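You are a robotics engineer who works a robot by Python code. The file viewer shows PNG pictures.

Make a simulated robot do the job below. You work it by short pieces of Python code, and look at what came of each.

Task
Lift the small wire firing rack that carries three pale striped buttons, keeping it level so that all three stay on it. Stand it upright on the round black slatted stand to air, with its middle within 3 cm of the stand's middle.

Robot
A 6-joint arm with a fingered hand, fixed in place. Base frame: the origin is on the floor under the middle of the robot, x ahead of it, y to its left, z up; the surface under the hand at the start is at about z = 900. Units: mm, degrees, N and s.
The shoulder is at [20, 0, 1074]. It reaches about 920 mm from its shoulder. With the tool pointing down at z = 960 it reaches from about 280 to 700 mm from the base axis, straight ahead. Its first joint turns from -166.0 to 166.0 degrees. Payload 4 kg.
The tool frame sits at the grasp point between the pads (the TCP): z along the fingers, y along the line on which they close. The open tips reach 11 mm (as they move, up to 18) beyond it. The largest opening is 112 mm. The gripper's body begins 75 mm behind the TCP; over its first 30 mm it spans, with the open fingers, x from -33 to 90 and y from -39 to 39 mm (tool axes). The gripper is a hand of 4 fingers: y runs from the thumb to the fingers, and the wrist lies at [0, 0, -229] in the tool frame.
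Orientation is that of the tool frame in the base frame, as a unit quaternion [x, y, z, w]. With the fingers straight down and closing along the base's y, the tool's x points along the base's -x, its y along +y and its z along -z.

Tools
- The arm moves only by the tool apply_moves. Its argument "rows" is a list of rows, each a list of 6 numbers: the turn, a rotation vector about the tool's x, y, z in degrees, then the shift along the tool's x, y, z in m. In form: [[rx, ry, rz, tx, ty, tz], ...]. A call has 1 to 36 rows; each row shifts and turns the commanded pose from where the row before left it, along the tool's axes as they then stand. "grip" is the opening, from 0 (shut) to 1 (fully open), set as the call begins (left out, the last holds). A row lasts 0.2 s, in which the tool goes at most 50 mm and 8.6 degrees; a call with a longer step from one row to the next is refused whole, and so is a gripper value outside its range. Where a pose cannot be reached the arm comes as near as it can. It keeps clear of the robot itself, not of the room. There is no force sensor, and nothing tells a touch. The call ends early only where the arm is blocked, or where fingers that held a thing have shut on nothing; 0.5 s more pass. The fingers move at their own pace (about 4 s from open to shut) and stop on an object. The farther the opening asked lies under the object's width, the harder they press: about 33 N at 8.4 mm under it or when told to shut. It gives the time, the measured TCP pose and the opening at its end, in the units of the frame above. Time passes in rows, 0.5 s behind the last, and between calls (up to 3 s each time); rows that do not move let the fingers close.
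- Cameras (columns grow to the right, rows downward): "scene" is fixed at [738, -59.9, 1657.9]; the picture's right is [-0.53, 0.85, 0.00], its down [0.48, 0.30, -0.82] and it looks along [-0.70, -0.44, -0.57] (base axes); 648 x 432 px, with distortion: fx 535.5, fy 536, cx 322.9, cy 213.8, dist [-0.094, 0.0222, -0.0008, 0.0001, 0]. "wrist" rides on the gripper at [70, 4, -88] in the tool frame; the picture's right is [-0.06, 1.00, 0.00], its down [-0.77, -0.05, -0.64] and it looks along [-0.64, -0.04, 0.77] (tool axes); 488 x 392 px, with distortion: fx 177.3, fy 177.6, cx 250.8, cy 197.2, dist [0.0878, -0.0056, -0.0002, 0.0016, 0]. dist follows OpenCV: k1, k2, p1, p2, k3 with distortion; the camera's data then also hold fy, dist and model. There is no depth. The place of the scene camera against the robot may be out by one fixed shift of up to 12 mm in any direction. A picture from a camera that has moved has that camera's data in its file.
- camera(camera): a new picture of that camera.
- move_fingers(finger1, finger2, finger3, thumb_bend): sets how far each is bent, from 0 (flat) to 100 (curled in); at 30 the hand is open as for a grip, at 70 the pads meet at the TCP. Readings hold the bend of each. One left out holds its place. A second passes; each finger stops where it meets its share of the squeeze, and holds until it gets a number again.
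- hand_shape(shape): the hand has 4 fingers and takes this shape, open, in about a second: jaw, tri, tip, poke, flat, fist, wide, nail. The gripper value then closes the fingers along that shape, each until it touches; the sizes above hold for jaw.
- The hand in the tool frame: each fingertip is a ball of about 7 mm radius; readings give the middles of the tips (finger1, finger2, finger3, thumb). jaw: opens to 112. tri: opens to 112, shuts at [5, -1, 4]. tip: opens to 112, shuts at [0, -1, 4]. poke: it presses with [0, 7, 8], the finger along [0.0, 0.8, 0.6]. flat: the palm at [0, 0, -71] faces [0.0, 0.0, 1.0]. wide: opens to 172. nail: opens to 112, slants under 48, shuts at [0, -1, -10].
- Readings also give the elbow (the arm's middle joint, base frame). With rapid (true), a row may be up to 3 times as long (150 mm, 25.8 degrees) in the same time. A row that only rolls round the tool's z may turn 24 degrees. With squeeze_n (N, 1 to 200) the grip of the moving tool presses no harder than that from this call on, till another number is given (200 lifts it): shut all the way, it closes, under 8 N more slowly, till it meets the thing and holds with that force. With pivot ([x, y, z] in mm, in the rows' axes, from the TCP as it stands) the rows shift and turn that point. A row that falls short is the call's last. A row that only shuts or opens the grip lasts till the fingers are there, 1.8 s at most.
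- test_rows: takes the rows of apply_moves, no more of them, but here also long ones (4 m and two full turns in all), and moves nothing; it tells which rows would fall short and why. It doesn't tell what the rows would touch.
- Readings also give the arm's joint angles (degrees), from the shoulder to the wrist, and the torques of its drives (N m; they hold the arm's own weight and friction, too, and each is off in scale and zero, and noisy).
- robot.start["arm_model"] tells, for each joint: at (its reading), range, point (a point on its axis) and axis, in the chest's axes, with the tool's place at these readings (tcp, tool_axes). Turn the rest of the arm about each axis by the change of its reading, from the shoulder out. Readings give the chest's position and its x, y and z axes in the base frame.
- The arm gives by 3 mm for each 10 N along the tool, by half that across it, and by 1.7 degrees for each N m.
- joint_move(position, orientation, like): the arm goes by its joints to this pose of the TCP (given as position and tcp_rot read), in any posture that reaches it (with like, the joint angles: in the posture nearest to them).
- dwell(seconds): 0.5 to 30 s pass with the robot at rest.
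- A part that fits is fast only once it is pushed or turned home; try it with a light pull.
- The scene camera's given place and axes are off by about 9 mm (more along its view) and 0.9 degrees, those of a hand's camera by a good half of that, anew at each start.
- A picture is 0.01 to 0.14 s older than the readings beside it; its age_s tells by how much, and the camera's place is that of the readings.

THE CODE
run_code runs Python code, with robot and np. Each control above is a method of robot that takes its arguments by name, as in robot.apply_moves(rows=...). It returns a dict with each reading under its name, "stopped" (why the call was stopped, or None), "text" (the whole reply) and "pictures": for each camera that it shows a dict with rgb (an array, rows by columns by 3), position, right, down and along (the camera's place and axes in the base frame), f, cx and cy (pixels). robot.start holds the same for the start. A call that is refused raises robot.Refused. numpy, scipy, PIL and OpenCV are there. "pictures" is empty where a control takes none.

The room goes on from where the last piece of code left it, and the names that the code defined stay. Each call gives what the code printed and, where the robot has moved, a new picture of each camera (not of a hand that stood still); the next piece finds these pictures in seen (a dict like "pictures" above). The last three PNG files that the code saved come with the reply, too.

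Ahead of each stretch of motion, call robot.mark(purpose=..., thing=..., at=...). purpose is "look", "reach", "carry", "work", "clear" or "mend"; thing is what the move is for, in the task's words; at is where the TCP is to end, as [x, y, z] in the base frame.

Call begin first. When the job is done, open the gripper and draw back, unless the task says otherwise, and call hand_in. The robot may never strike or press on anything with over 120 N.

Request:
begin()

```text
The code runs in /workdir/runs/start0.
t: 0.0
position: [-263.8, -385.0, 1096.1]
tcp_rot: [0.0, 1.0, 0.0, 0.0]
opening: 112.0
shape: jaw
bend: [30.0, 30.0, 30.0, 30.0]
fingertips: [[19.1, 61.4, 4.8], [0.6, 61.4, 4.9], [-19.2, 62.2, 4.6], [-0.4, -63.9, 2.5]]
joint angles: [126.4, 23.5, 0.0, 91.0, 0.0, 65.5, 143.6]
joint torques: [1.81, -16.84, -0.92, -4.99, 0.08, 0.19, -0.07]
elbow: [-93.1, -150.2, 1416.1]
chest position: [-0.3, -1.0, 1075.0]
chest axes: [[1.0, -0.0004, 0.0], [0.0004, 1.0, 0.0], [0.0, 0.0, 1.0]]
at 0 s; pictures: scene, wrist
```

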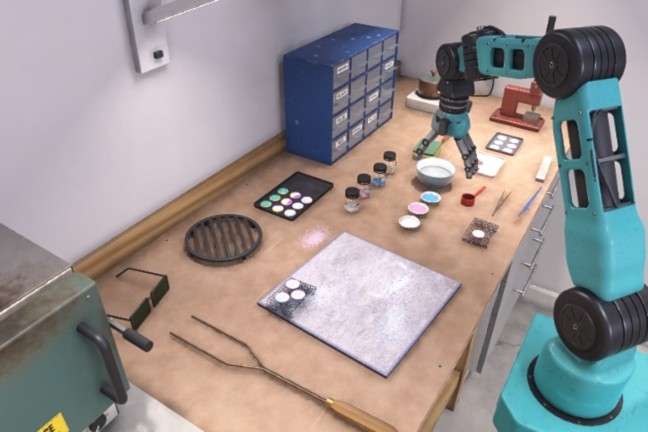

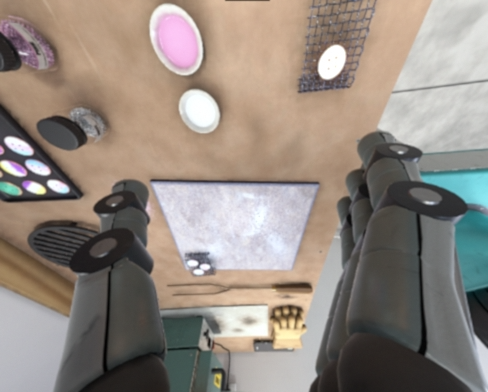

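```python
import cv2, json
from PIL import Image
S=robot.start
for k,v in S.items():
    if k!='pictures': print(k, v)
for c,p in S['pictures'].items():
    print(c,{k:v for k,v in p.items() if k!='rgb'})
def crop(p,box,s,name):
    im=Image.fromarray(np.asarray(p['rgb']).astype(np.uint8)).crop(box)
    im=im.resize((im.width*s,im.height*s),Image.BICUBIC); im.save(name)
crop(S['pictures']['scene'],(0,0,648,432),2,'a.png')
crop(S['pictures']['scene'],(245,260,345,340),10,'b.png')
crop(S['pictures']['wrist'],(0,0,488,392),3,'c.png')
```

```text
stopped None
text t: 0.0
position: [-263.8, -385.0, 1096.1]
tcp_rot: [0.0, 1.0, 0.0, 0.0]
opening: 112.0
shape: jaw
bend: [30.0, 30.0, 30.0, 30.0]
fingertips: [[19.1, 61.4, 4.8], [0.6, 61.4, 4.9], [-19.2, 62.2, 4.6], [-0.4, -63.9, 2.5]]
joint angles: [126.4, 23.5, 0.0, 91.0, 0.0, 65.5, 143.6]
joint torques: [1.81, -16.84, -0.92, -4.99, 0.08, 0.19, -0.07]
elbow: [-93.1, -150.2, 1416.1]
chest position: [-0.3, -1.0, 1075.0]
chest axes: [[1.0, -0.0004, 0.0], [0.0004, 1.0, 0.0], [0.0, 0.0, 1.0]]
t 0.0
position [-263.8, -385.0, 1096.1]
tcp_rot [0.0, 1.0, 0.0, 0.0]
opening 112.0
shape jaw
bend [30.0, 30.0, 30.0, 30.0]
fingertips [[19.1, 61.4, 4.8], [0.6, 61.4, 4.9], [-19.2, 62.2, 4.6], [-0.4, -63.9, 2.5]]
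joint angles [126.4, 23.5, 0.0, 91.0, 0.0, 65.5, 143.6]
joint torques [1.81, -16.84, -0.92, -4.99, 0.08, 0.19, -0.07]
elbow [-93.1, -150.2, 1416.1]
chest position [-0.3, -1.0, 1075.0]
chest axes [[1.0, -0.0004, 0.0], [0.0004, 1.0, 0.0], [0.0, 0.0, 1.0]]
arm_model {'at': [126.4, 23.53, 0.0, 90.96, 0.03, 65.51, 143.59], 'range': [[-164.0, 164.0], [-84.0, 118.0], [0.0, 0.0], [2.0, 147.0], [-84.0, 84.0], [-115.0, 115.0], [-172.0, 172.0]], 'point': [[20.0, 0.0, -164.7], [20.0, 0.0, 0.0], [-7.6, -37.4, 106.8], [-92.3, -152.3, 341.3], [-222.4, -328.8, 282.4], [-264.4, -385.6, 250.2], [-264.4, -385.6, 180.2]], 'axis': [[0.0, 0.0, -1.0], [0.8049, -0.5934, 0.0], [0.0, 0.0, 0.0], [0.8049, -0.5934, 0.0], [0.246, 0.3337, -0.91], [0.8046, -0.5938, -0.0002], [-0.0001, 0.0002, -1.0]], 'slides': [False, False, False, False, False, False, False], 'tcp': [-264.4, -385.5, 21.5], 'tool_axes': [[-1.0, 0.0003, 0.0001], [0.0003, 1.0, 0.0002], [-0.0001, 0.0002, -1.0]]}
scene {'position': array([ 738. ,  -59.9, 1657.9]), 'right': array([-0.5323,  0.8465,  0.    ]), 'down': array([ 0.4811,  0.3025, -0.8228]), 'along': array([-0.6965, -0.438 , -0.5683]), 'f': 535.5, 'cx': 322.9, 'cy': 213.8, 'fy': 536.0, 'dist': array([-0.094 ,  0.0222, -0.0008,  0.0001,  0.    ]), 'model': 'radial', 'age_s': 0.06}
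wrist {'position': array([-333.3, -380.5, 1182.5]), 'right': array([ 0.0635,  0.998 , -0.    ]), 'down': array([ 0.7656, -0.0488,  0.6415]), 'along': array([ 0.6401, -0.0407, -0.7671]), 'f': 177.3, 'cx': 250.8, 'cy': 197.2, 'fy': 177.6, 'dist': array([ 0.0878, -0.0056, -0.0002,  0.0016,  0.    ]), 'model': 'radial', 'age_s': 0.021}
at 0 s; pictures: a.png, b.png, c.png
```

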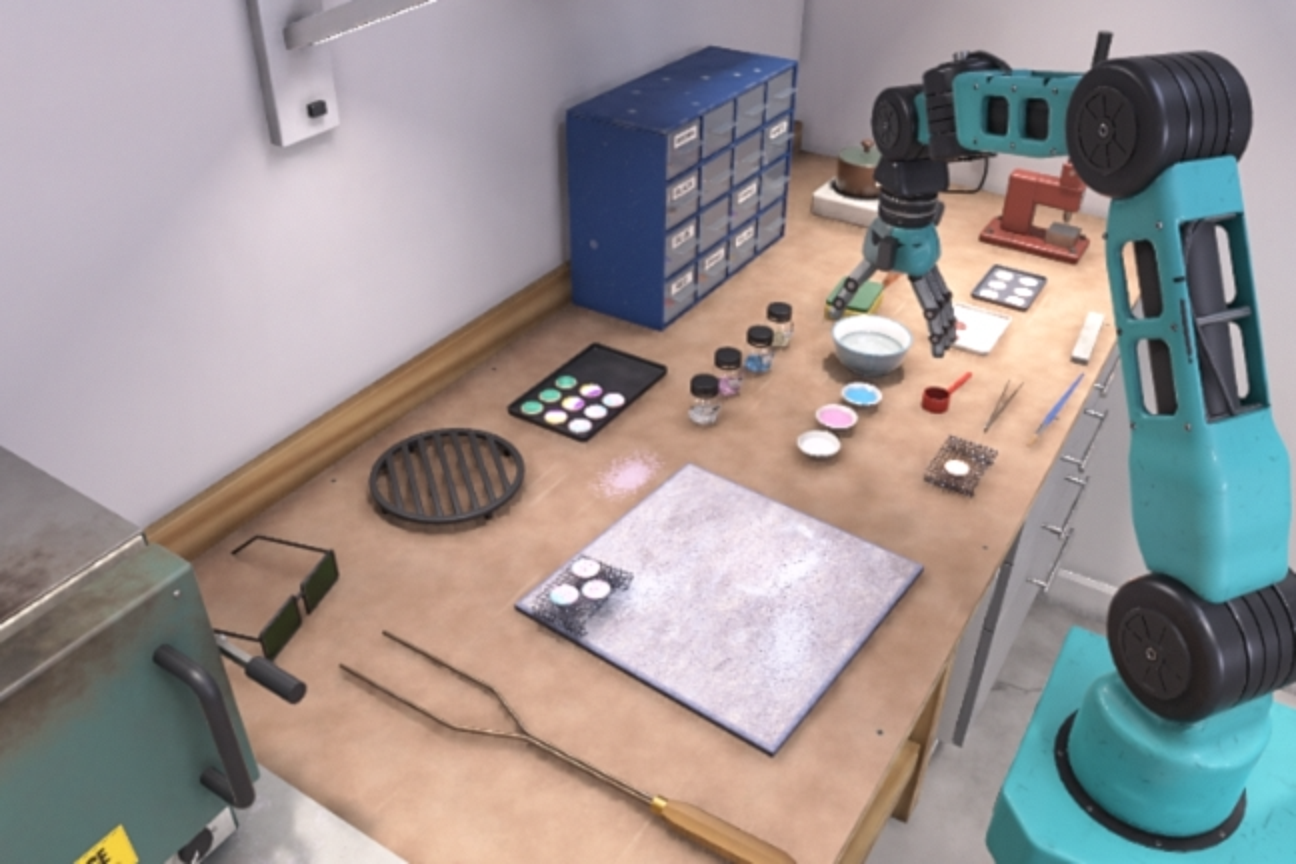

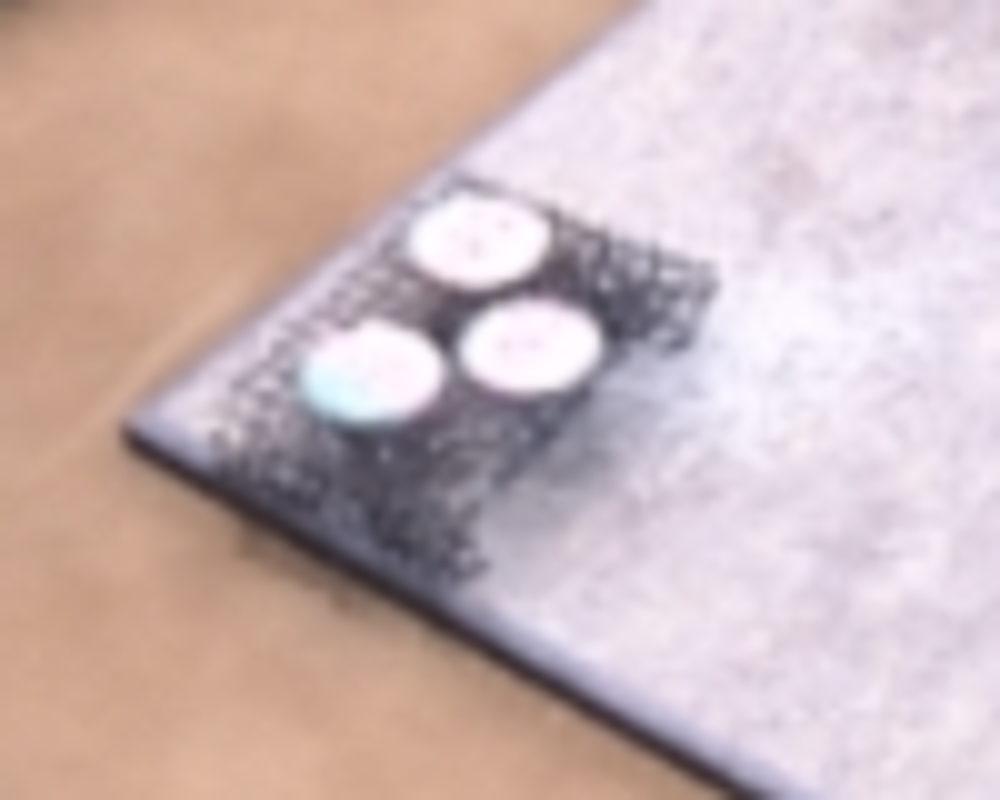

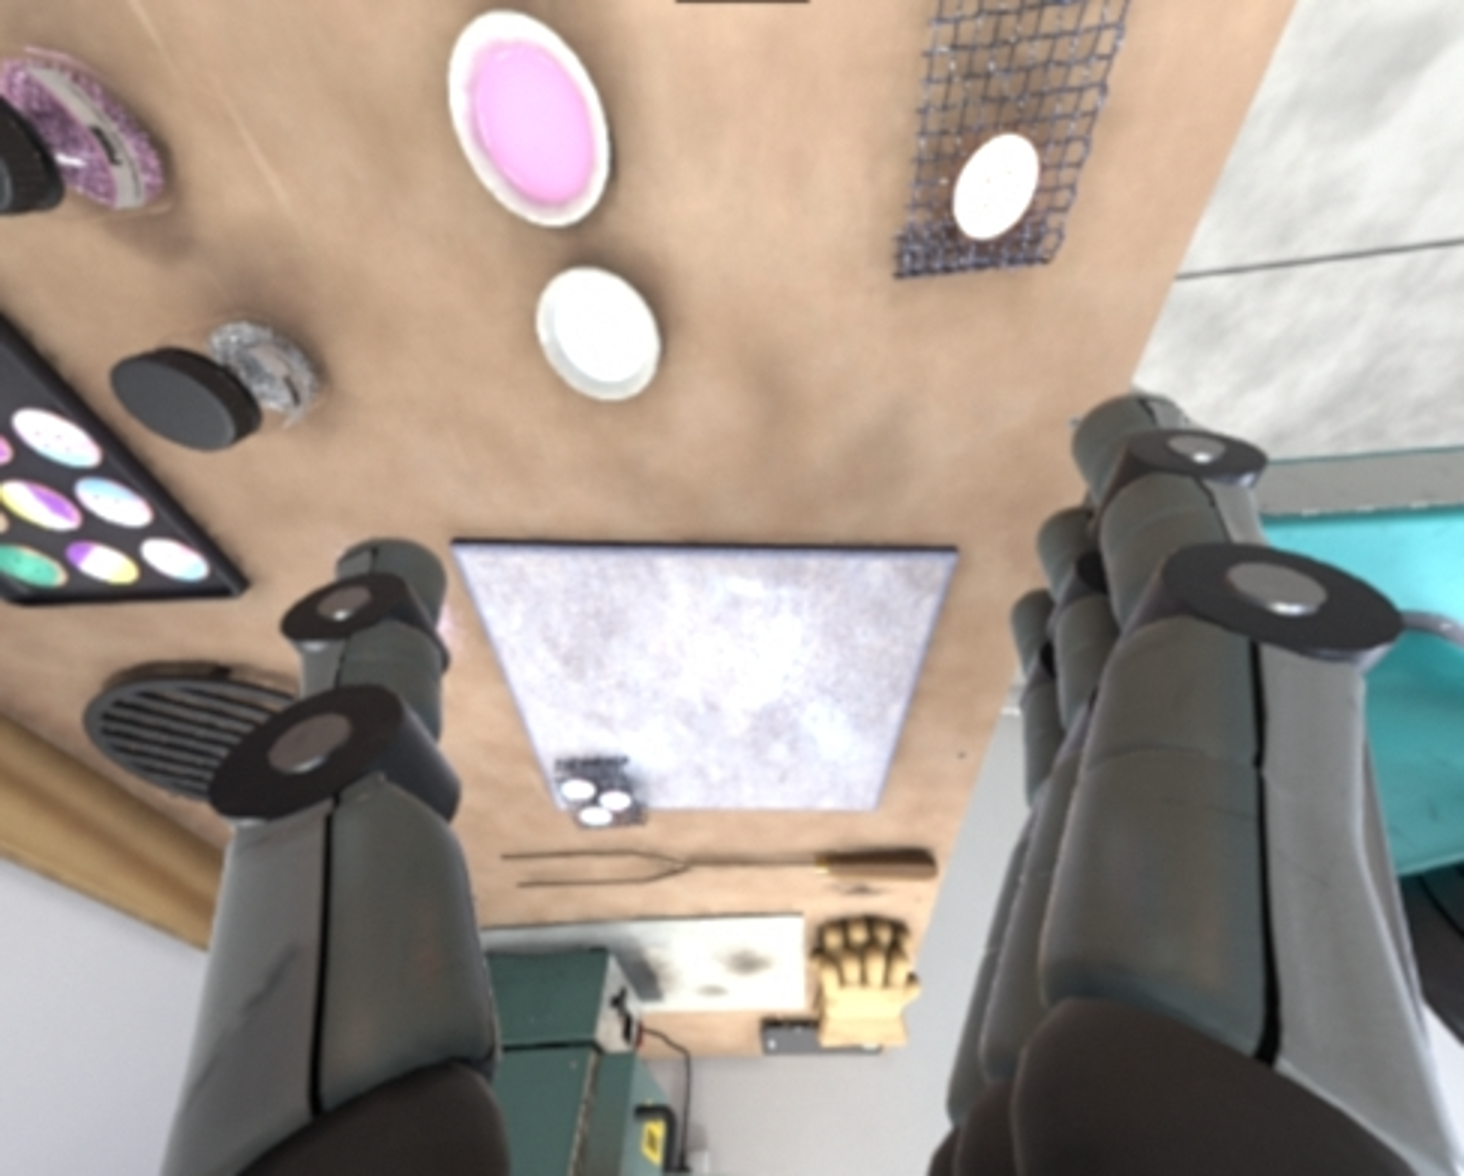

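```python
from scipy.spatial.transform import Rotation as Rot
def Kof(p): return np.array([[p['f'],0,p['cx']],[0,p.get('fy',p['f']),p['cy']],[0,0,1.]])
def Rof(p): return np.array([p['right'],p['down'],p['along']]).T
def ray(p,uv):
    n=cv2.undistortPointsIter(np.array([[uv]],float),Kof(p),np.array(p['dist']),None,None,(3,100,1e-9))[0,0]
    d=Rof(p)@np.array([n[0],n[1],1]); return np.array(p['position'],float),d/np.linalg.norm(d)
def onz(p,uv,z):
    o,d=ray(p,uv); return o+d*(z-o[2])/d[2]
def proj(p,X):
    X=np.atleast_2d(X).astype(float); c=(X-p['position'])@Rof(p)
    return cv2.projectPoints(c,np.zeros(3),np.zeros(3),Kof(p),np.array(p['dist']))[0][:,0]
def tri(*obs):
    A=np.zeros((3,3));b=np.zeros(3);rs=[]
    for p,uv in obs:
        o,d=ray(p,uv);M=np.eye(3)-np.outer(d,d);A+=M;b+=M@o;rs.append((M,o))
    X=np.linalg.solve(A,b); return X.round(1),[round(float(np.linalg.norm(M@(X-o))),1) for M,o in rs]
sc0=S['pictures']['scene']; w0=S['pictures']['wrist']
def u(xy,s,o=(0,0)): return ((xy[0]+.5)/s-.5+o[0],(xy[1]+.5)/s-.5+o[1])
pairs={'slabA':((690,464),(453,545)),'slabB':((923,567),(957,552)),'slabC':((774,751),(877,809)),'slabD':((515,605),(556,808)),
'b1':((586,568),(577,789)),'b2':((596,589),(615,800)),'b3':((564,594),(596,816)),'single':((957,467),(996,186)),'dishW':((818,443),(598,332)),'dishP':((836,416),(528,118)),'fork1':((384,632),(502,857)),'fork2':((341,665),(518,885)),'hole':((880,732),(962,754))}
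for k,(a,b) in pairs.items():
    print(k,tri((sc0,u(a,2)),(w0,u(b,3))), onz(sc0,u(a,2),905).round(0), onz(w0,u(b,3),905).round(0))
for z in (900,915,925): print(onz(sc0,u((447,474),2),z), onz(sc0,u((370,480),2),z),onz(sc0,u((524,468),2),z))
crop(sc0,(175,200,275,280),10,'a.png')
crop(sc0,(450,205,510,260),16,'b.png')
crop(w0,(280,0,400,110),9,'c.png')
```

```text
slabA (array([-155. , -567.3,  905.2]), [8.9, 8.9]) [-149. -557.  905.] [-152. -578.  905.]
slabB (array([-124.9, -261.2,  901.7]), [2.4, 2.4]) [-122. -258.  905.] [-127. -265.  905.]
slabC (array([ 177.2, -287.2,  909.5]), [4.3, 4.3]) [ 173. -284.  905.] [ 188. -290.  905.]
slabD (array([ 147.5, -593.9,  908.8]), [9.0, 9.0]) [ 149. -586.  905.] [ 163. -609.  905.]
b1 (array([  82.9, -551.3,  929.3]), [8.7, 8.7]) [  66. -557.  905.] [ 132. -579.  905.]
b2 (array([ 104.1, -524.1,  929.5]), [7.8, 7.8]) [  86. -530.  905.] [ 154. -548.  905.]
b3 (array([ 127.2, -546.3,  930.4]), [7.9, 7.9]) [ 110. -553.  905.] [ 183. -574.  905.]
single (array([-307.5, -285.3,  907.8]), [0.7, 0.7]) [-312. -286.  905.] [-307. -285.  905.]
dishW (array([-268.4, -452.2,  906.5]), [5.9, 5.9]) [-269. -447.  905.] [-267. -459.  905.]
dishP (array([-339. , -459.5,  903.1]), [6.0, 6.0]) [-335. -452.  905.] [-338. -465.  905.]
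fork1 (array([ 244.3, -681. ,  905.7]), [8.5, 8.5]) [ 248. -671.  905.] [ 257. -695.  905.]
fork2 (array([ 301.8, -681.4,  910.3]), [8.4, 8.4]) [ 303. -675.  905.] [ 327. -700.  905.]
hole (array([ 102.5, -217.2,  900.2]), [2.9, 2.9]) [ 105. -213.  905.] [  96. -223.  905.]
[  14.33994222 -791.9351351   900.        ] [  71.85029559 -860.93811677  900.        ] [ -43.57513194 -722.32778467  900.        ]
[  28.6622814  -777.44704033  915.        ] [  85.03441693 -845.08434747  915.        ] [ -28.10656488 -709.21732581  915.        ]
[  38.21050752 -767.78831048  925.        ] [  93.82383116 -834.51516794  925.        ] [ -17.79418683 -700.4770199   925.        ]
at 0 s; pictures: a.png, b.png, c.png
```

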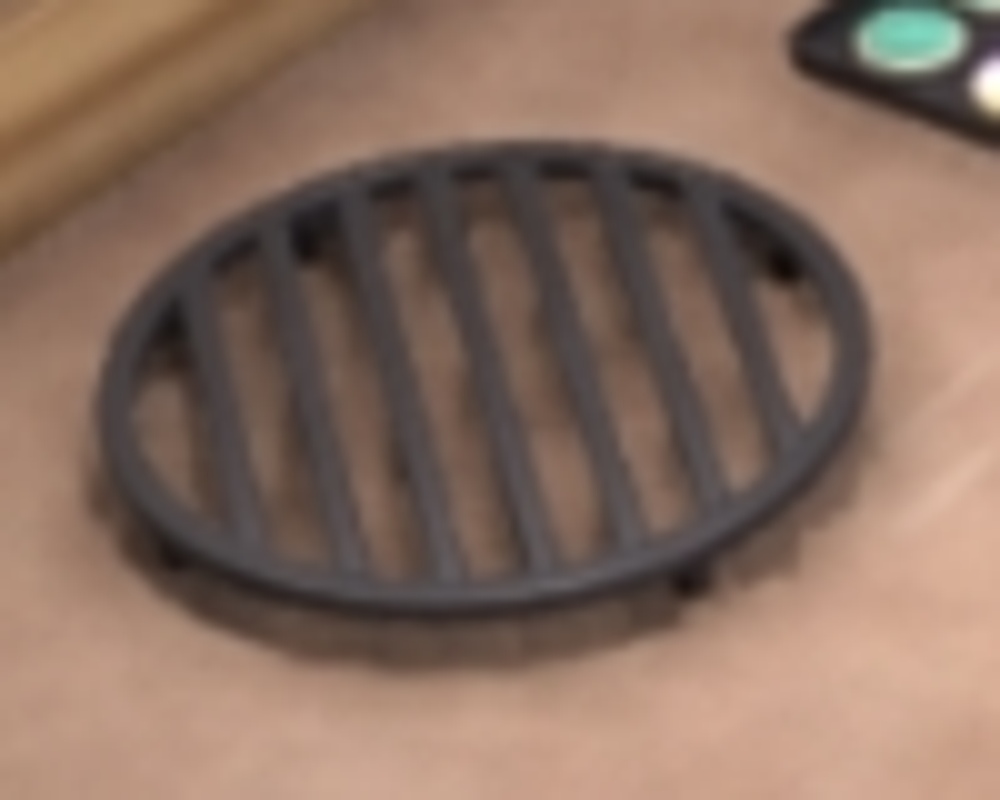

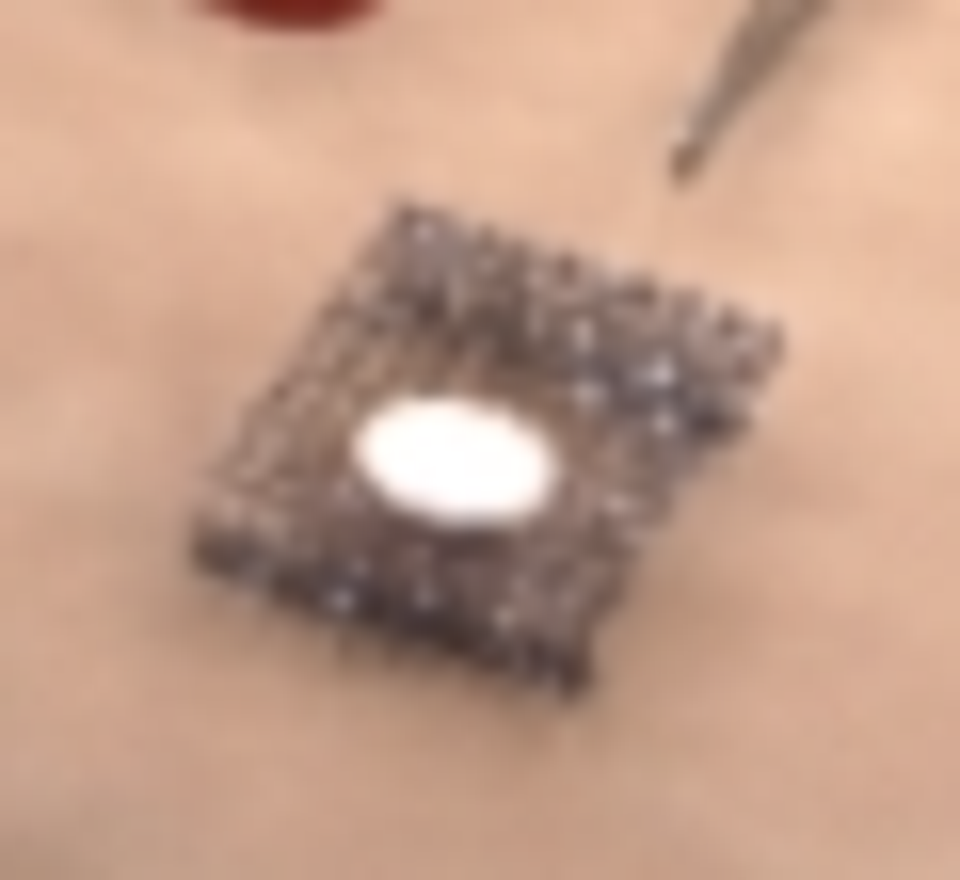

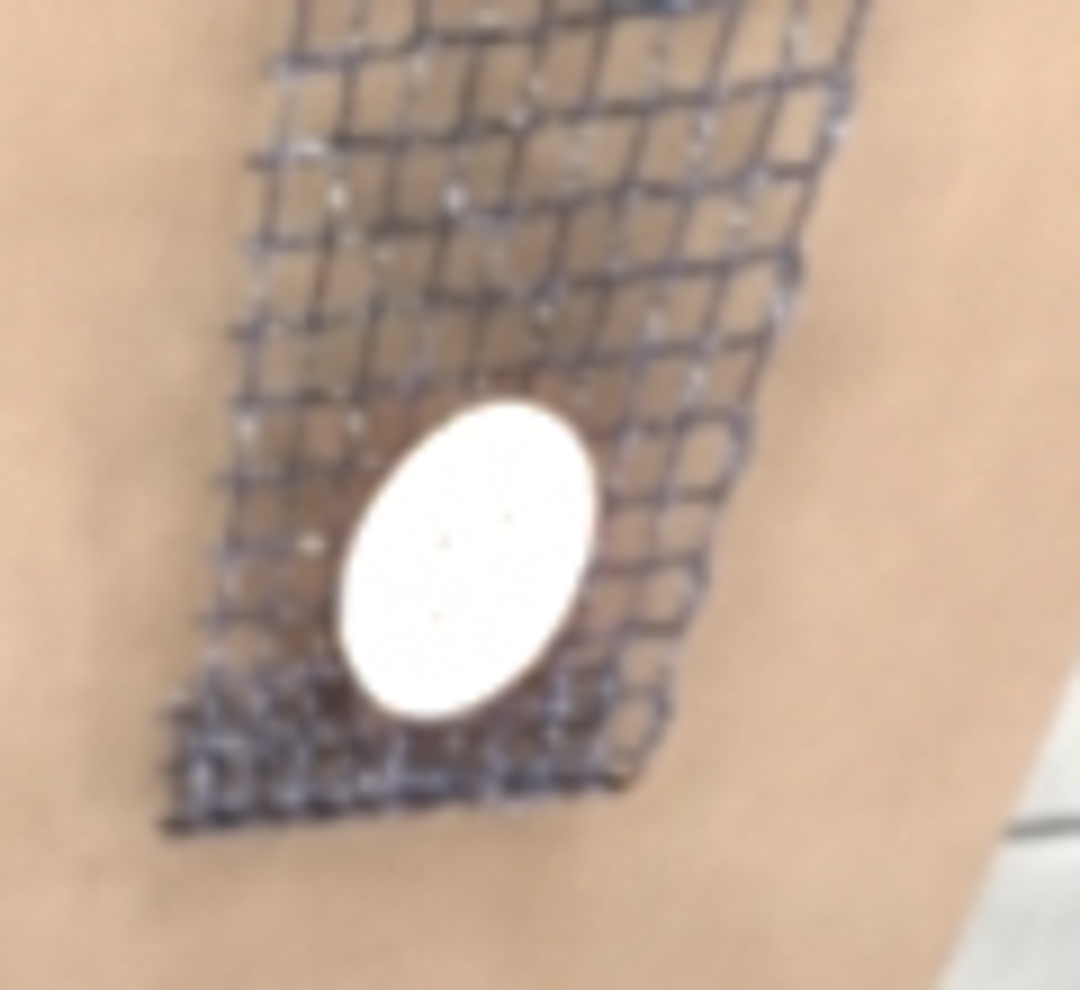

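```python
def ortho(p,c,z,half=80,s=6,grid=20):
    n=int(2*half*s)
    xs=c[0]-half+(np.arange(n)+.5)/s; ys=c[1]+half-(np.arange(n)+.5)/s
    X,Y=np.meshgrid(xs,ys); P=np.stack([X.ravel(),Y.ravel(),np.full(X.size,z)],1)
    cc=(P-p['position'])@Rof(p); x=cc[:,0]/cc[:,2]; y=cc[:,1]/cc[:,2]; r2=x*x+y*y
    k1,k2,p1,p2,k3=p['dist']; f=1+k1*r2+k2*r2*r2
    U=(x*f+2*p1*x*y+p2*(r2+2*x*x))*p['f']+p['cx']; V=(y*f+p1*(r2+2*y*y)+2*p2*x*y)*p['fy']+p['cy']
    im=cv2.remap(np.asarray(p['rgb']).astype(np.uint8),U.reshape(n,n).astype(np.float32),V.reshape(n,n).astype(np.float32),cv2.INTER_CUBIC)
    if grid:
        for g in np.arange(np.ceil((c[0]-half)/grid)*grid,c[0]+half,grid):
            i=int((g-c[0]+half)*s); cv2.line(im,(i,0),(i,12),(255,0,0),1); cv2.putText(im,str(int(g)),(i+2,24),0,.45,(255,0,0),1)
            for h in np.arange(np.ceil((c[1]-half)/grid)*grid,c[1]+half,grid):
                j=int((c[1]+half-h)*s); cv2.circle(im,(i,j),2,(255,0,0),-1); cv2.putText(im,str(int(h)),(2,j),0,.45,(255,0,0),1)
    return im
ims=[np.asarray(robot.camera(camera='scene')['pictures']['scene']['rgb']).astype(float) for i in range(6)]
scA=dict(sc0); scA['rgb']=np.mean(ims,0)
Image.fromarray(ortho(scA,(105,-535),927)).save('a.png')
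Image.fromarray(ortho(scA,(30,-777),917,half=120,s=4)).save('b.png')
crop(w0,(170,240,230,290),16,'c.png')
```

```text
at 0 s; pictures: a.png, b.png, c.png
```

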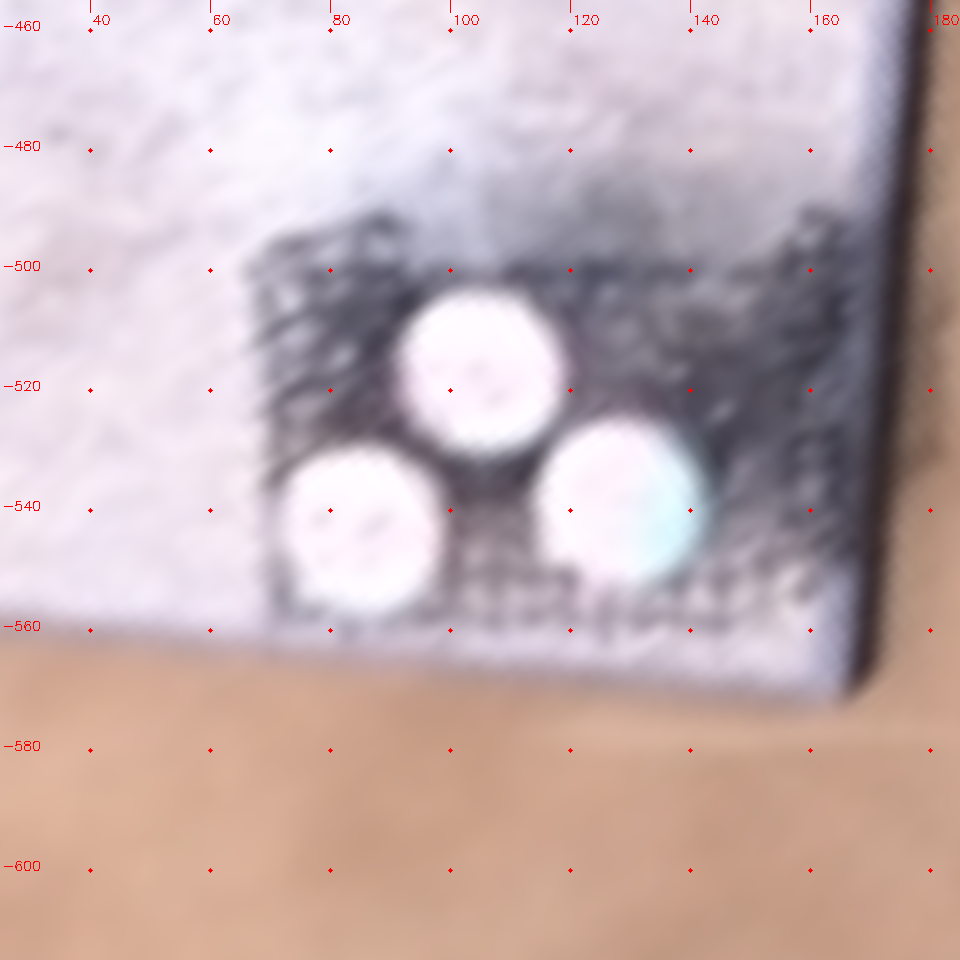

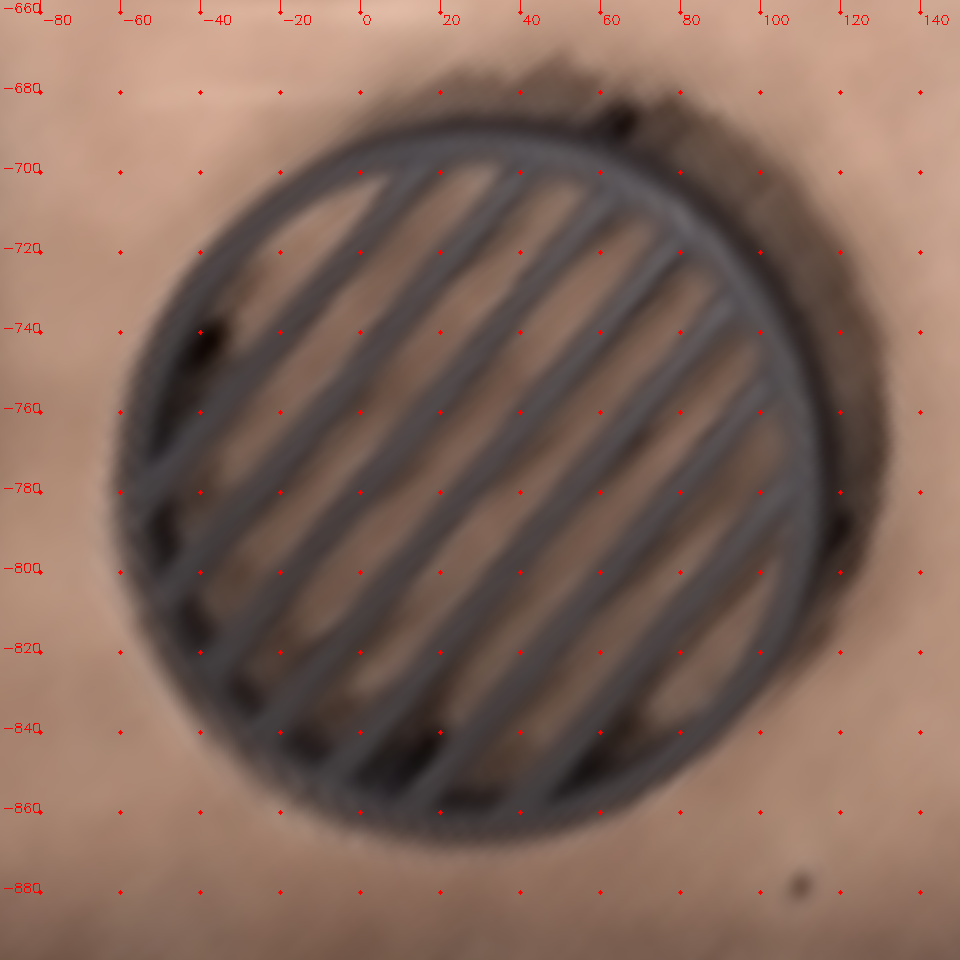

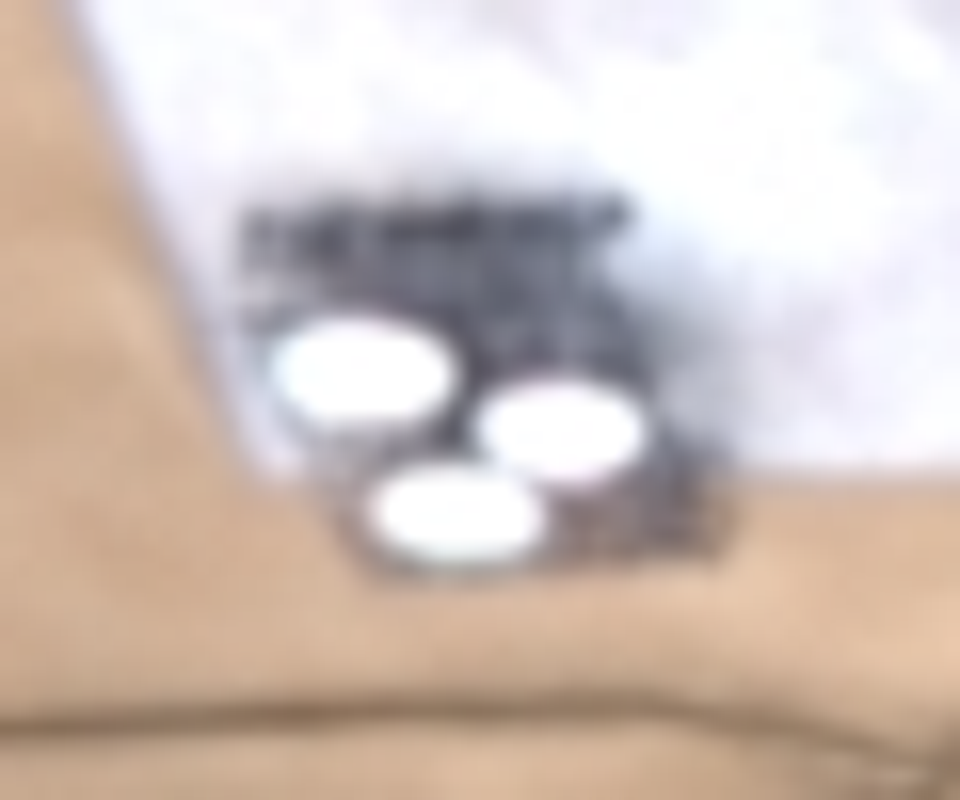

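```python
def Rg(lean,yaw=0):
    t=np.radians(lean)
    x=np.array([0,-np.cos(t),np.sin(t)]); z=np.array([0,-np.sin(t),-np.cos(t)]); y=np.cross(z,x)
    return Rot.from_euler('z',yaw,degrees=True)*Rot.from_matrix(np.array([x,y,z]).T)
def rows_of(p0,R0,poses):
    rows=[]
    for p,R in poses:
        rows.append([*np.degrees((R0.inv()*R).as_rotvec()),*(R0.inv().apply(np.array(p,float)-p0)/1000)])
        p0,R0=np.array(p,float),R
    return [[float(v) for v in r] for r in rows]
P=np.array(S['position']); R=Rot.from_quat(S['tcp_rot'])
for lean in (22,24,26,28,30):
    for y in (-775,-790):
        r=robot.test_rows(rows=rows_of(P,R,[((108,-500,1000),Rg(lean)),((108,-537,925),Rg(lean)),((108,-537,975),Rg(lean)),((27,y,970),Rg(lean)),((27,y,935),Rg(lean))]))
        print(lean,y,r['text'])
print(onz(sc0,u((200,555),2),900),onz(sc0,u((570,300),2),900))
```

```text
22 -775 would fall short: row 4 (row 4: the arm is stretched; short by 4.0 mm and 0.0 degrees; another posture of the arm reaches the last pose)
fingertips at the last pose, as now bent (base frame): [[-36.0, -795.0, 937.0], [-36.0, -777.0, 930.0], [-36.0, -760.0, 923.0], [90.0, -777.0, 932.0]]
22 -790 would fall short: row 4, 5 (row 4: the arm is stretched; short by 21.0 mm and 0.0 degrees; no clear posture reaches the last pose from here; it does with the tool turned by [-30.0, 0.0, 0.0] degrees about the base axes)
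fingertips at the last pose, as now bent (base frame): [[-36.0, -810.0, 937.0], [-36.0, -792.0, 930.0], [-36.0, -775.0, 923.0], [90.0, -792.0, 932.0]]
24 -775 every row is in reach
fingertips at the last pose, as now bent (base frame): [[-36.0, -795.0, 938.0], [-36.0, -778.0, 930.0], [-36.0, -760.0, 922.0], [90.0, -777.0, 932.0]]
24 -790 would fall short: row 4, 5 (row 4: the arm is stretched; short by 12.0 mm and 0.0 degrees; no clear posture reaches the last pose from here; it does with the tool turned by [-21.0, -19.0, 9.0] degrees about the base axes)
fingertips at the last pose, as now bent (base frame): [[-36.0, -810.0, 938.0], [-36.0, -793.0, 930.0], [-36.0, -775.0, 922.0], [90.0, -792.0, 932.0]]
26 -775 every row is in reach
fingertips at the last pose, as now bent (base frame): [[-36.0, -795.0, 938.0], [-36.0, -778.0, 930.0], [-36.0, -761.0, 922.0], [90.0, -777.0, 932.0]]
26 -790 would fall short: row 4 (row 4: the arm is stretched; short by 4.0 mm and 0.0 degrees; another posture of the arm reaches the last pose)
fingertips at the last pose, as now bent (base frame): [[-36.0, -810.0, 938.0], [-36.0, -793.0, 930.0], [-36.0, -776.0, 922.0], [90.0, -792.0, 932.0]]
28 -775 every row is in reach
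fingertips at the last pose, as now bent (base frame): [[-36.0, -795.0, 939.0], [-36.0, -778.0, 930.0], [-36.0, -761.0, 921.0], [90.0, -777.0, 932.0]]
28 -790 every row is in reach
fingertips at the last pose, as now bent (base frame): [[-36.0, -810.0, 939.0], [-36.0, -793.0, 930.0], [-36.0, -776.0, 921.0], [90.0, -792.0, 932.0]]
30 -775 every row is in reach
fingertips at the last pose, as now bent (base frame): [[-36.0, -794.0, 940.0], [-36.0, -778.0, 930.0], [-36.0, -762.0, 921.0], [90.0, -777.0, 932.0]]
30 -790 every row is in reach
fingertips at the last pose, as now bent (base frame): [[-36.0, -809.0, 940.0], [-36.0, -793.0, 930.0], [-36.0, -777.0, 921.0], [90.0, -792.0, 932.0]]
[ 269.56621659 -923.42475307  900.        ] [-417.15349149 -922.2979752   900.        ]
at 0 s; pictures: scene, wrist
```

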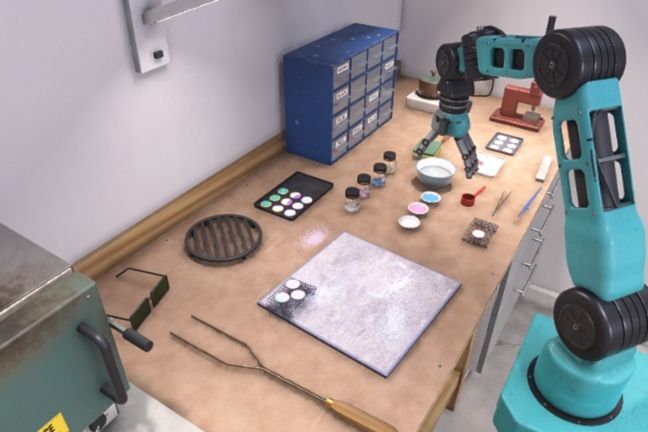

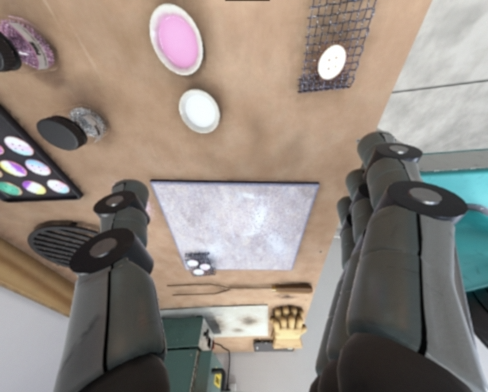

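```python
from scipy.spatial.transform import Slerp
from math import comb
def ease(n):
    t=np.arange(1,n+1)/n; return (1-np.cos(np.pi*t))/2
def bez(ctrl,s):
    ctrl=np.array(ctrl,float); k=len(ctrl)-1
    return sum(comb(k,i)*(1-s)**(k-i)*s**i*ctrl[i] for i in range(k+1))
def path(ctrl,R1,n):
    sl=Slerp([0,1],Rot.concatenate([R,R1]))
    return [(bez([P]+list(ctrl),s),sl(min(s,1))) for s in ease(n)]
def go(poses,**kw):
    global P,R
    r=robot.apply_moves(rows=rows_of(P,R,poses),**kw)
    P,R=np.array(poses[-1][0],float),poses[-1][1]
    print('aim',P.round(1),R.as_quat().round(4)); print(r['stopped']); print(r['text']); return r
poses=path([(-30,-480,1085),(80,-522,995)],Rg(28,1),18)
t=robot.test_rows(rows=rows_of(P,R,poses))['text']; print(t)
assert 'every row' in t
robot.mark(purpose='reach',thing='wire firing rack with three buttons',at=[108,-537,920])
print(robot.hand_shape(shape='tri')['text'])
r1=go(poses)
```

```text
every row is in reach
fingertips at the last pose, as now bent (base frame): [[18.0, -543.0, 999.0], [18.0, -526.0, 990.0], [17.0, -509.0, 981.0], [144.0, -523.0, 992.0]]
t: 0.9
position: [-263.7, -385.1, 1096.1]
tcp_rot: [0.0, 1.0, 0.0, 0.0]
opening: 111.9
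shape: tri
bend: [30.0, 30.0, 4.0, 29.0]
fingertips: [[19.1, 61.4, 4.8], [0.6, 61.4, 4.9], [-19.0, 84.4, -8.4], [-0.4, -63.9, 2.5]]
joint angles: [126.4, 23.5, 0.0, 91.0, 0.0, 65.5, 143.6]
joint torques: [1.92, -16.82, -0.87, -4.96, 0.11, 0.23, -0.08]
elbow: [-93.1, -150.2, 1416.1]
chest position: [-0.3, -1.0, 1075.0]
chest axes: [[1.0, 0.0, 0.0], [0.0, 1.0, 0.0], [0.0, 0.0, 1.0]]
aim [  80. -522.  995.] [-0.6921  0.6801 -0.1726 -0.1696]
None
t: 4.9
position: [79.2, -520.8, 993.9]
tcp_rot: [0.692, -0.681, 0.171, 0.17]
opening: 112.0
shape: tri
bend: [30.0, 30.0, 6.0, 30.0]
fingertips: [[19.1, 61.4, 4.8], [0.6, 61.4, 4.9], [-19.2, 81.6, -6.8], [-0.4, -63.9, 2.5]]
joint angles: [81.3, 25.5, 0.0, 115.9, 3.9, 10.9, 96.1]
joint torques: [2.22, -16.52, -0.9, -4.07, 0.13, -0.16, -0.07]
elbow: [48.8, -199.0, 1409.5]
joints allow a turn about the tool's z of: [70.0, -260.0]
chest position: [-0.3, -1.0, 1075.0]
chest axes: [[1.0, 0.0, 0.0], [0.0, 1.0, 0.0], [0.0, 0.0, 1.0]]
at 5 s; pictures: scene, wrist
```

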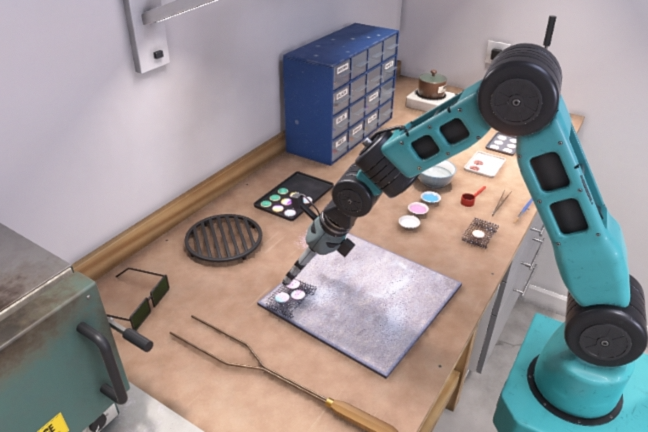

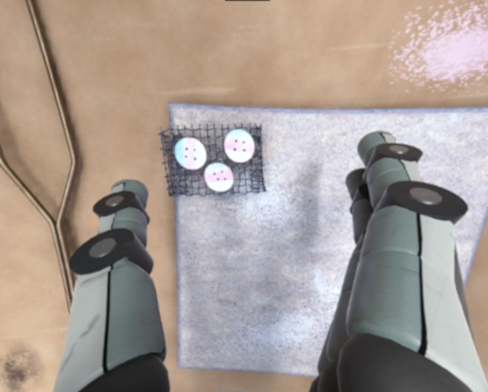

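```python
def avg(cam,n=5):
    ps=[robot.camera(camera=cam)['pictures'][cam] for i in range(n)]
    p=dict(ps[-1]); p['rgb']=np.mean([np.asarray(q['rgb']).astype(float) for q in ps],0); return p
w1=avg('wrist'); sc1=avg('scene')
print({k:v for k,v in w1.items() if k!='rgb'})
crop(w1,(0,0,488,392),3,'a.png')
crop(w1,(150,95,280,205),9,'b.png')
crop(sc1,(250,180,380,330),7,'c.png')
```

```text
{'position': array([  74.5, -540.5, 1104.6]), 'right': array([-0.9989,  0.0393, -0.0265]), 'down': array([0.0329, 0.9775, 0.2082]), 'along': array([ 0.0341,  0.2071, -0.9778]), 'f': 177.3, 'cx': 250.8, 'cy': 197.2, 'fy': 177.6, 'dist': array([ 0.0878, -0.0056, -0.0002,  0.0016,  0.    ]), 'model': 'radial', 'age_s': 0.037}
at 5 s; pictures: a.png, b.png, c.png
```

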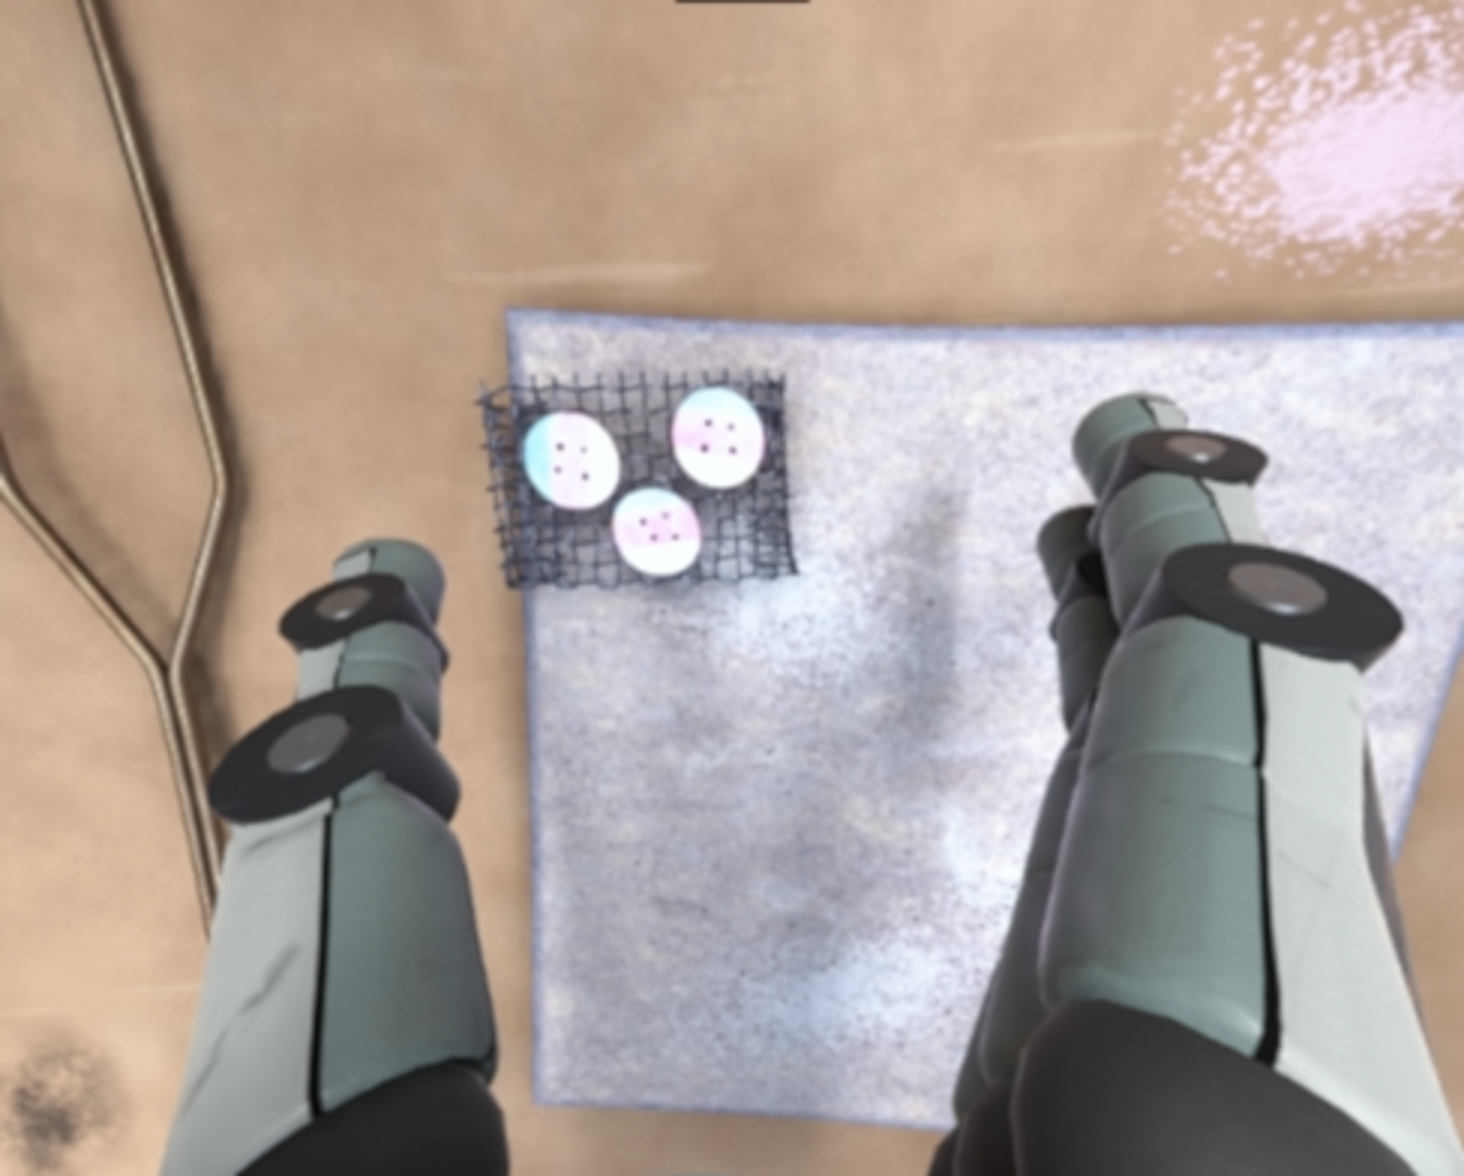

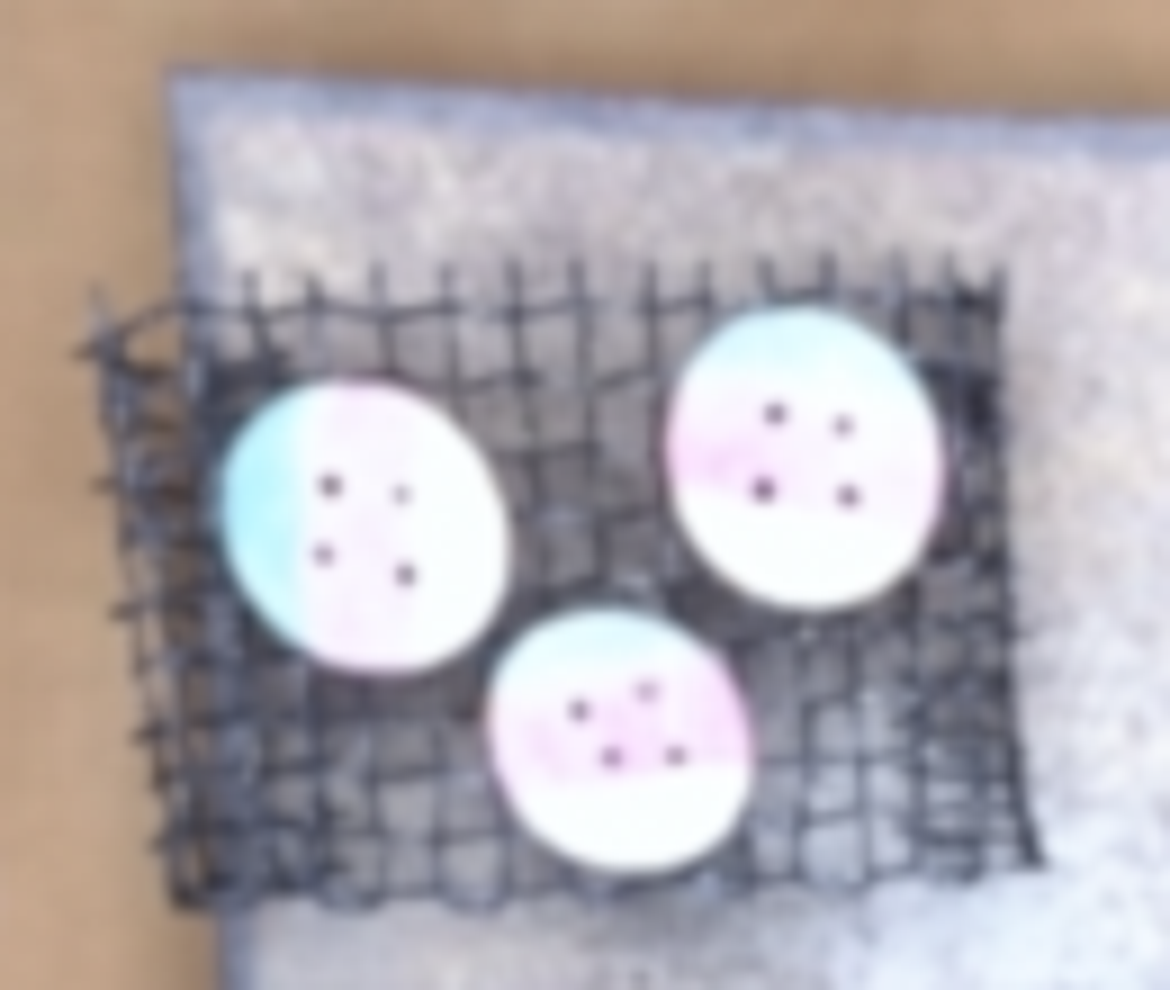

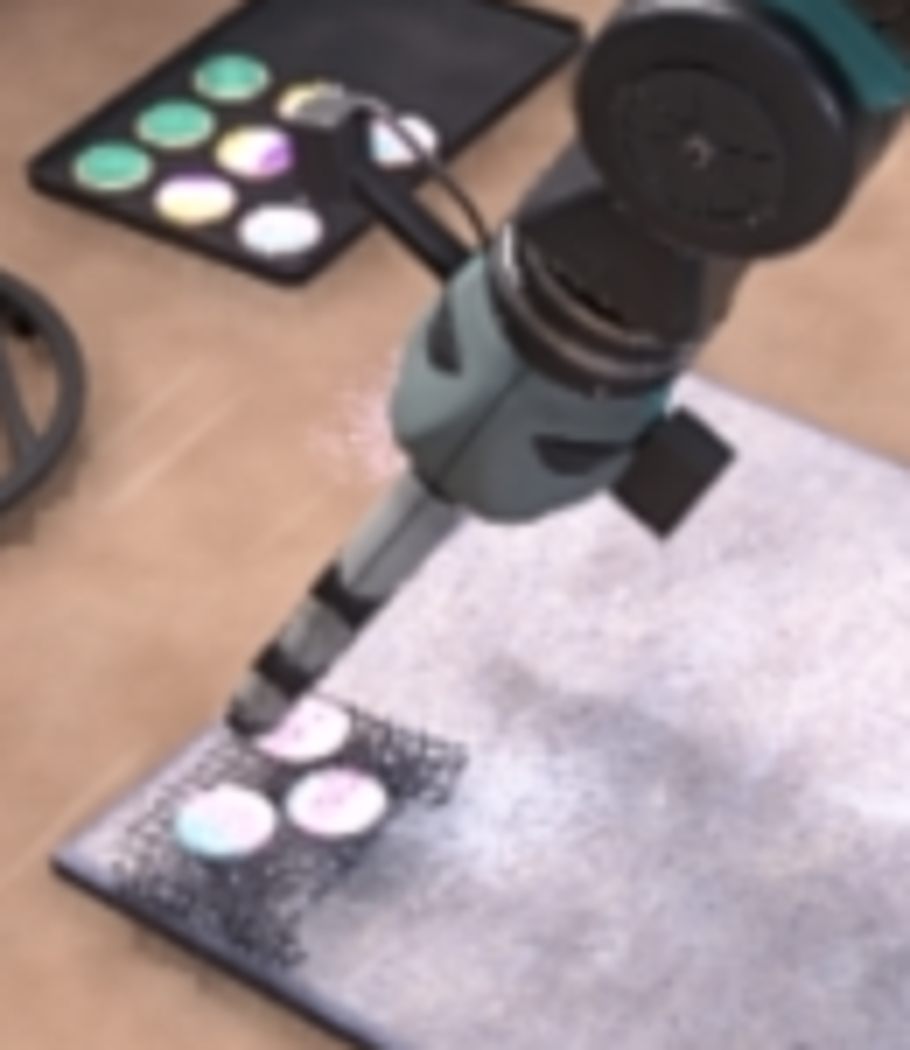

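```python
def tipsW(r): return Rot.from_quat(r['tcp_rot']).apply(np.array(r['fingertips']))+np.array(r['position'])
def sph(p,c,rad=7,n=60):
    d=c-p['position']; L=np.linalg.norm(d); d=d/L; a=np.cross(d,[0,0,1.]); a/=np.linalg.norm(a); b=np.cross(d,a)
    t=np.linspace(0,2*np.pi,n); return c+rad*L/np.sqrt(L*L-rad*rad)*(np.outer(np.cos(t),a)+np.outer(np.sin(t),b))
def over(p,box,s,name,curves=(),pts=()):
    im=Image.fromarray(np.asarray(p['rgb']).astype(np.uint8)).crop(box); im=np.array(im.resize((im.width*s,im.height*s),Image.BICUBIC))
    for c in curves:
        q=(proj(p,c)-box[:2]+.5)*s-.5; cv2.polylines(im,[q.round().astype(np.int32)],False,(255,0,0),1,cv2.LINE_AA)
    for c in pts:
        q=((proj(p,c)-box[:2]+.5)*s-.5)[0]; cv2.circle(im,tuple(int(round(v)) for v in q),3,(0,255,0),-1)
    Image.fromarray(im).save(name)
over(w1,(80,110,430,260),4,'a.png',[sph(w1,c) for c in tipsW(r1)])
over(scA,(400,100,500,190),10,'b.png',[sph(sc0,c) for c in tipsW(S)])
over(sc1,(250,240,340,330),10,'c.png',[sph(sc0,c) for c in tipsW(r1)])
```

```text
at 5 s; pictures: a.png, b.png, c.png
```

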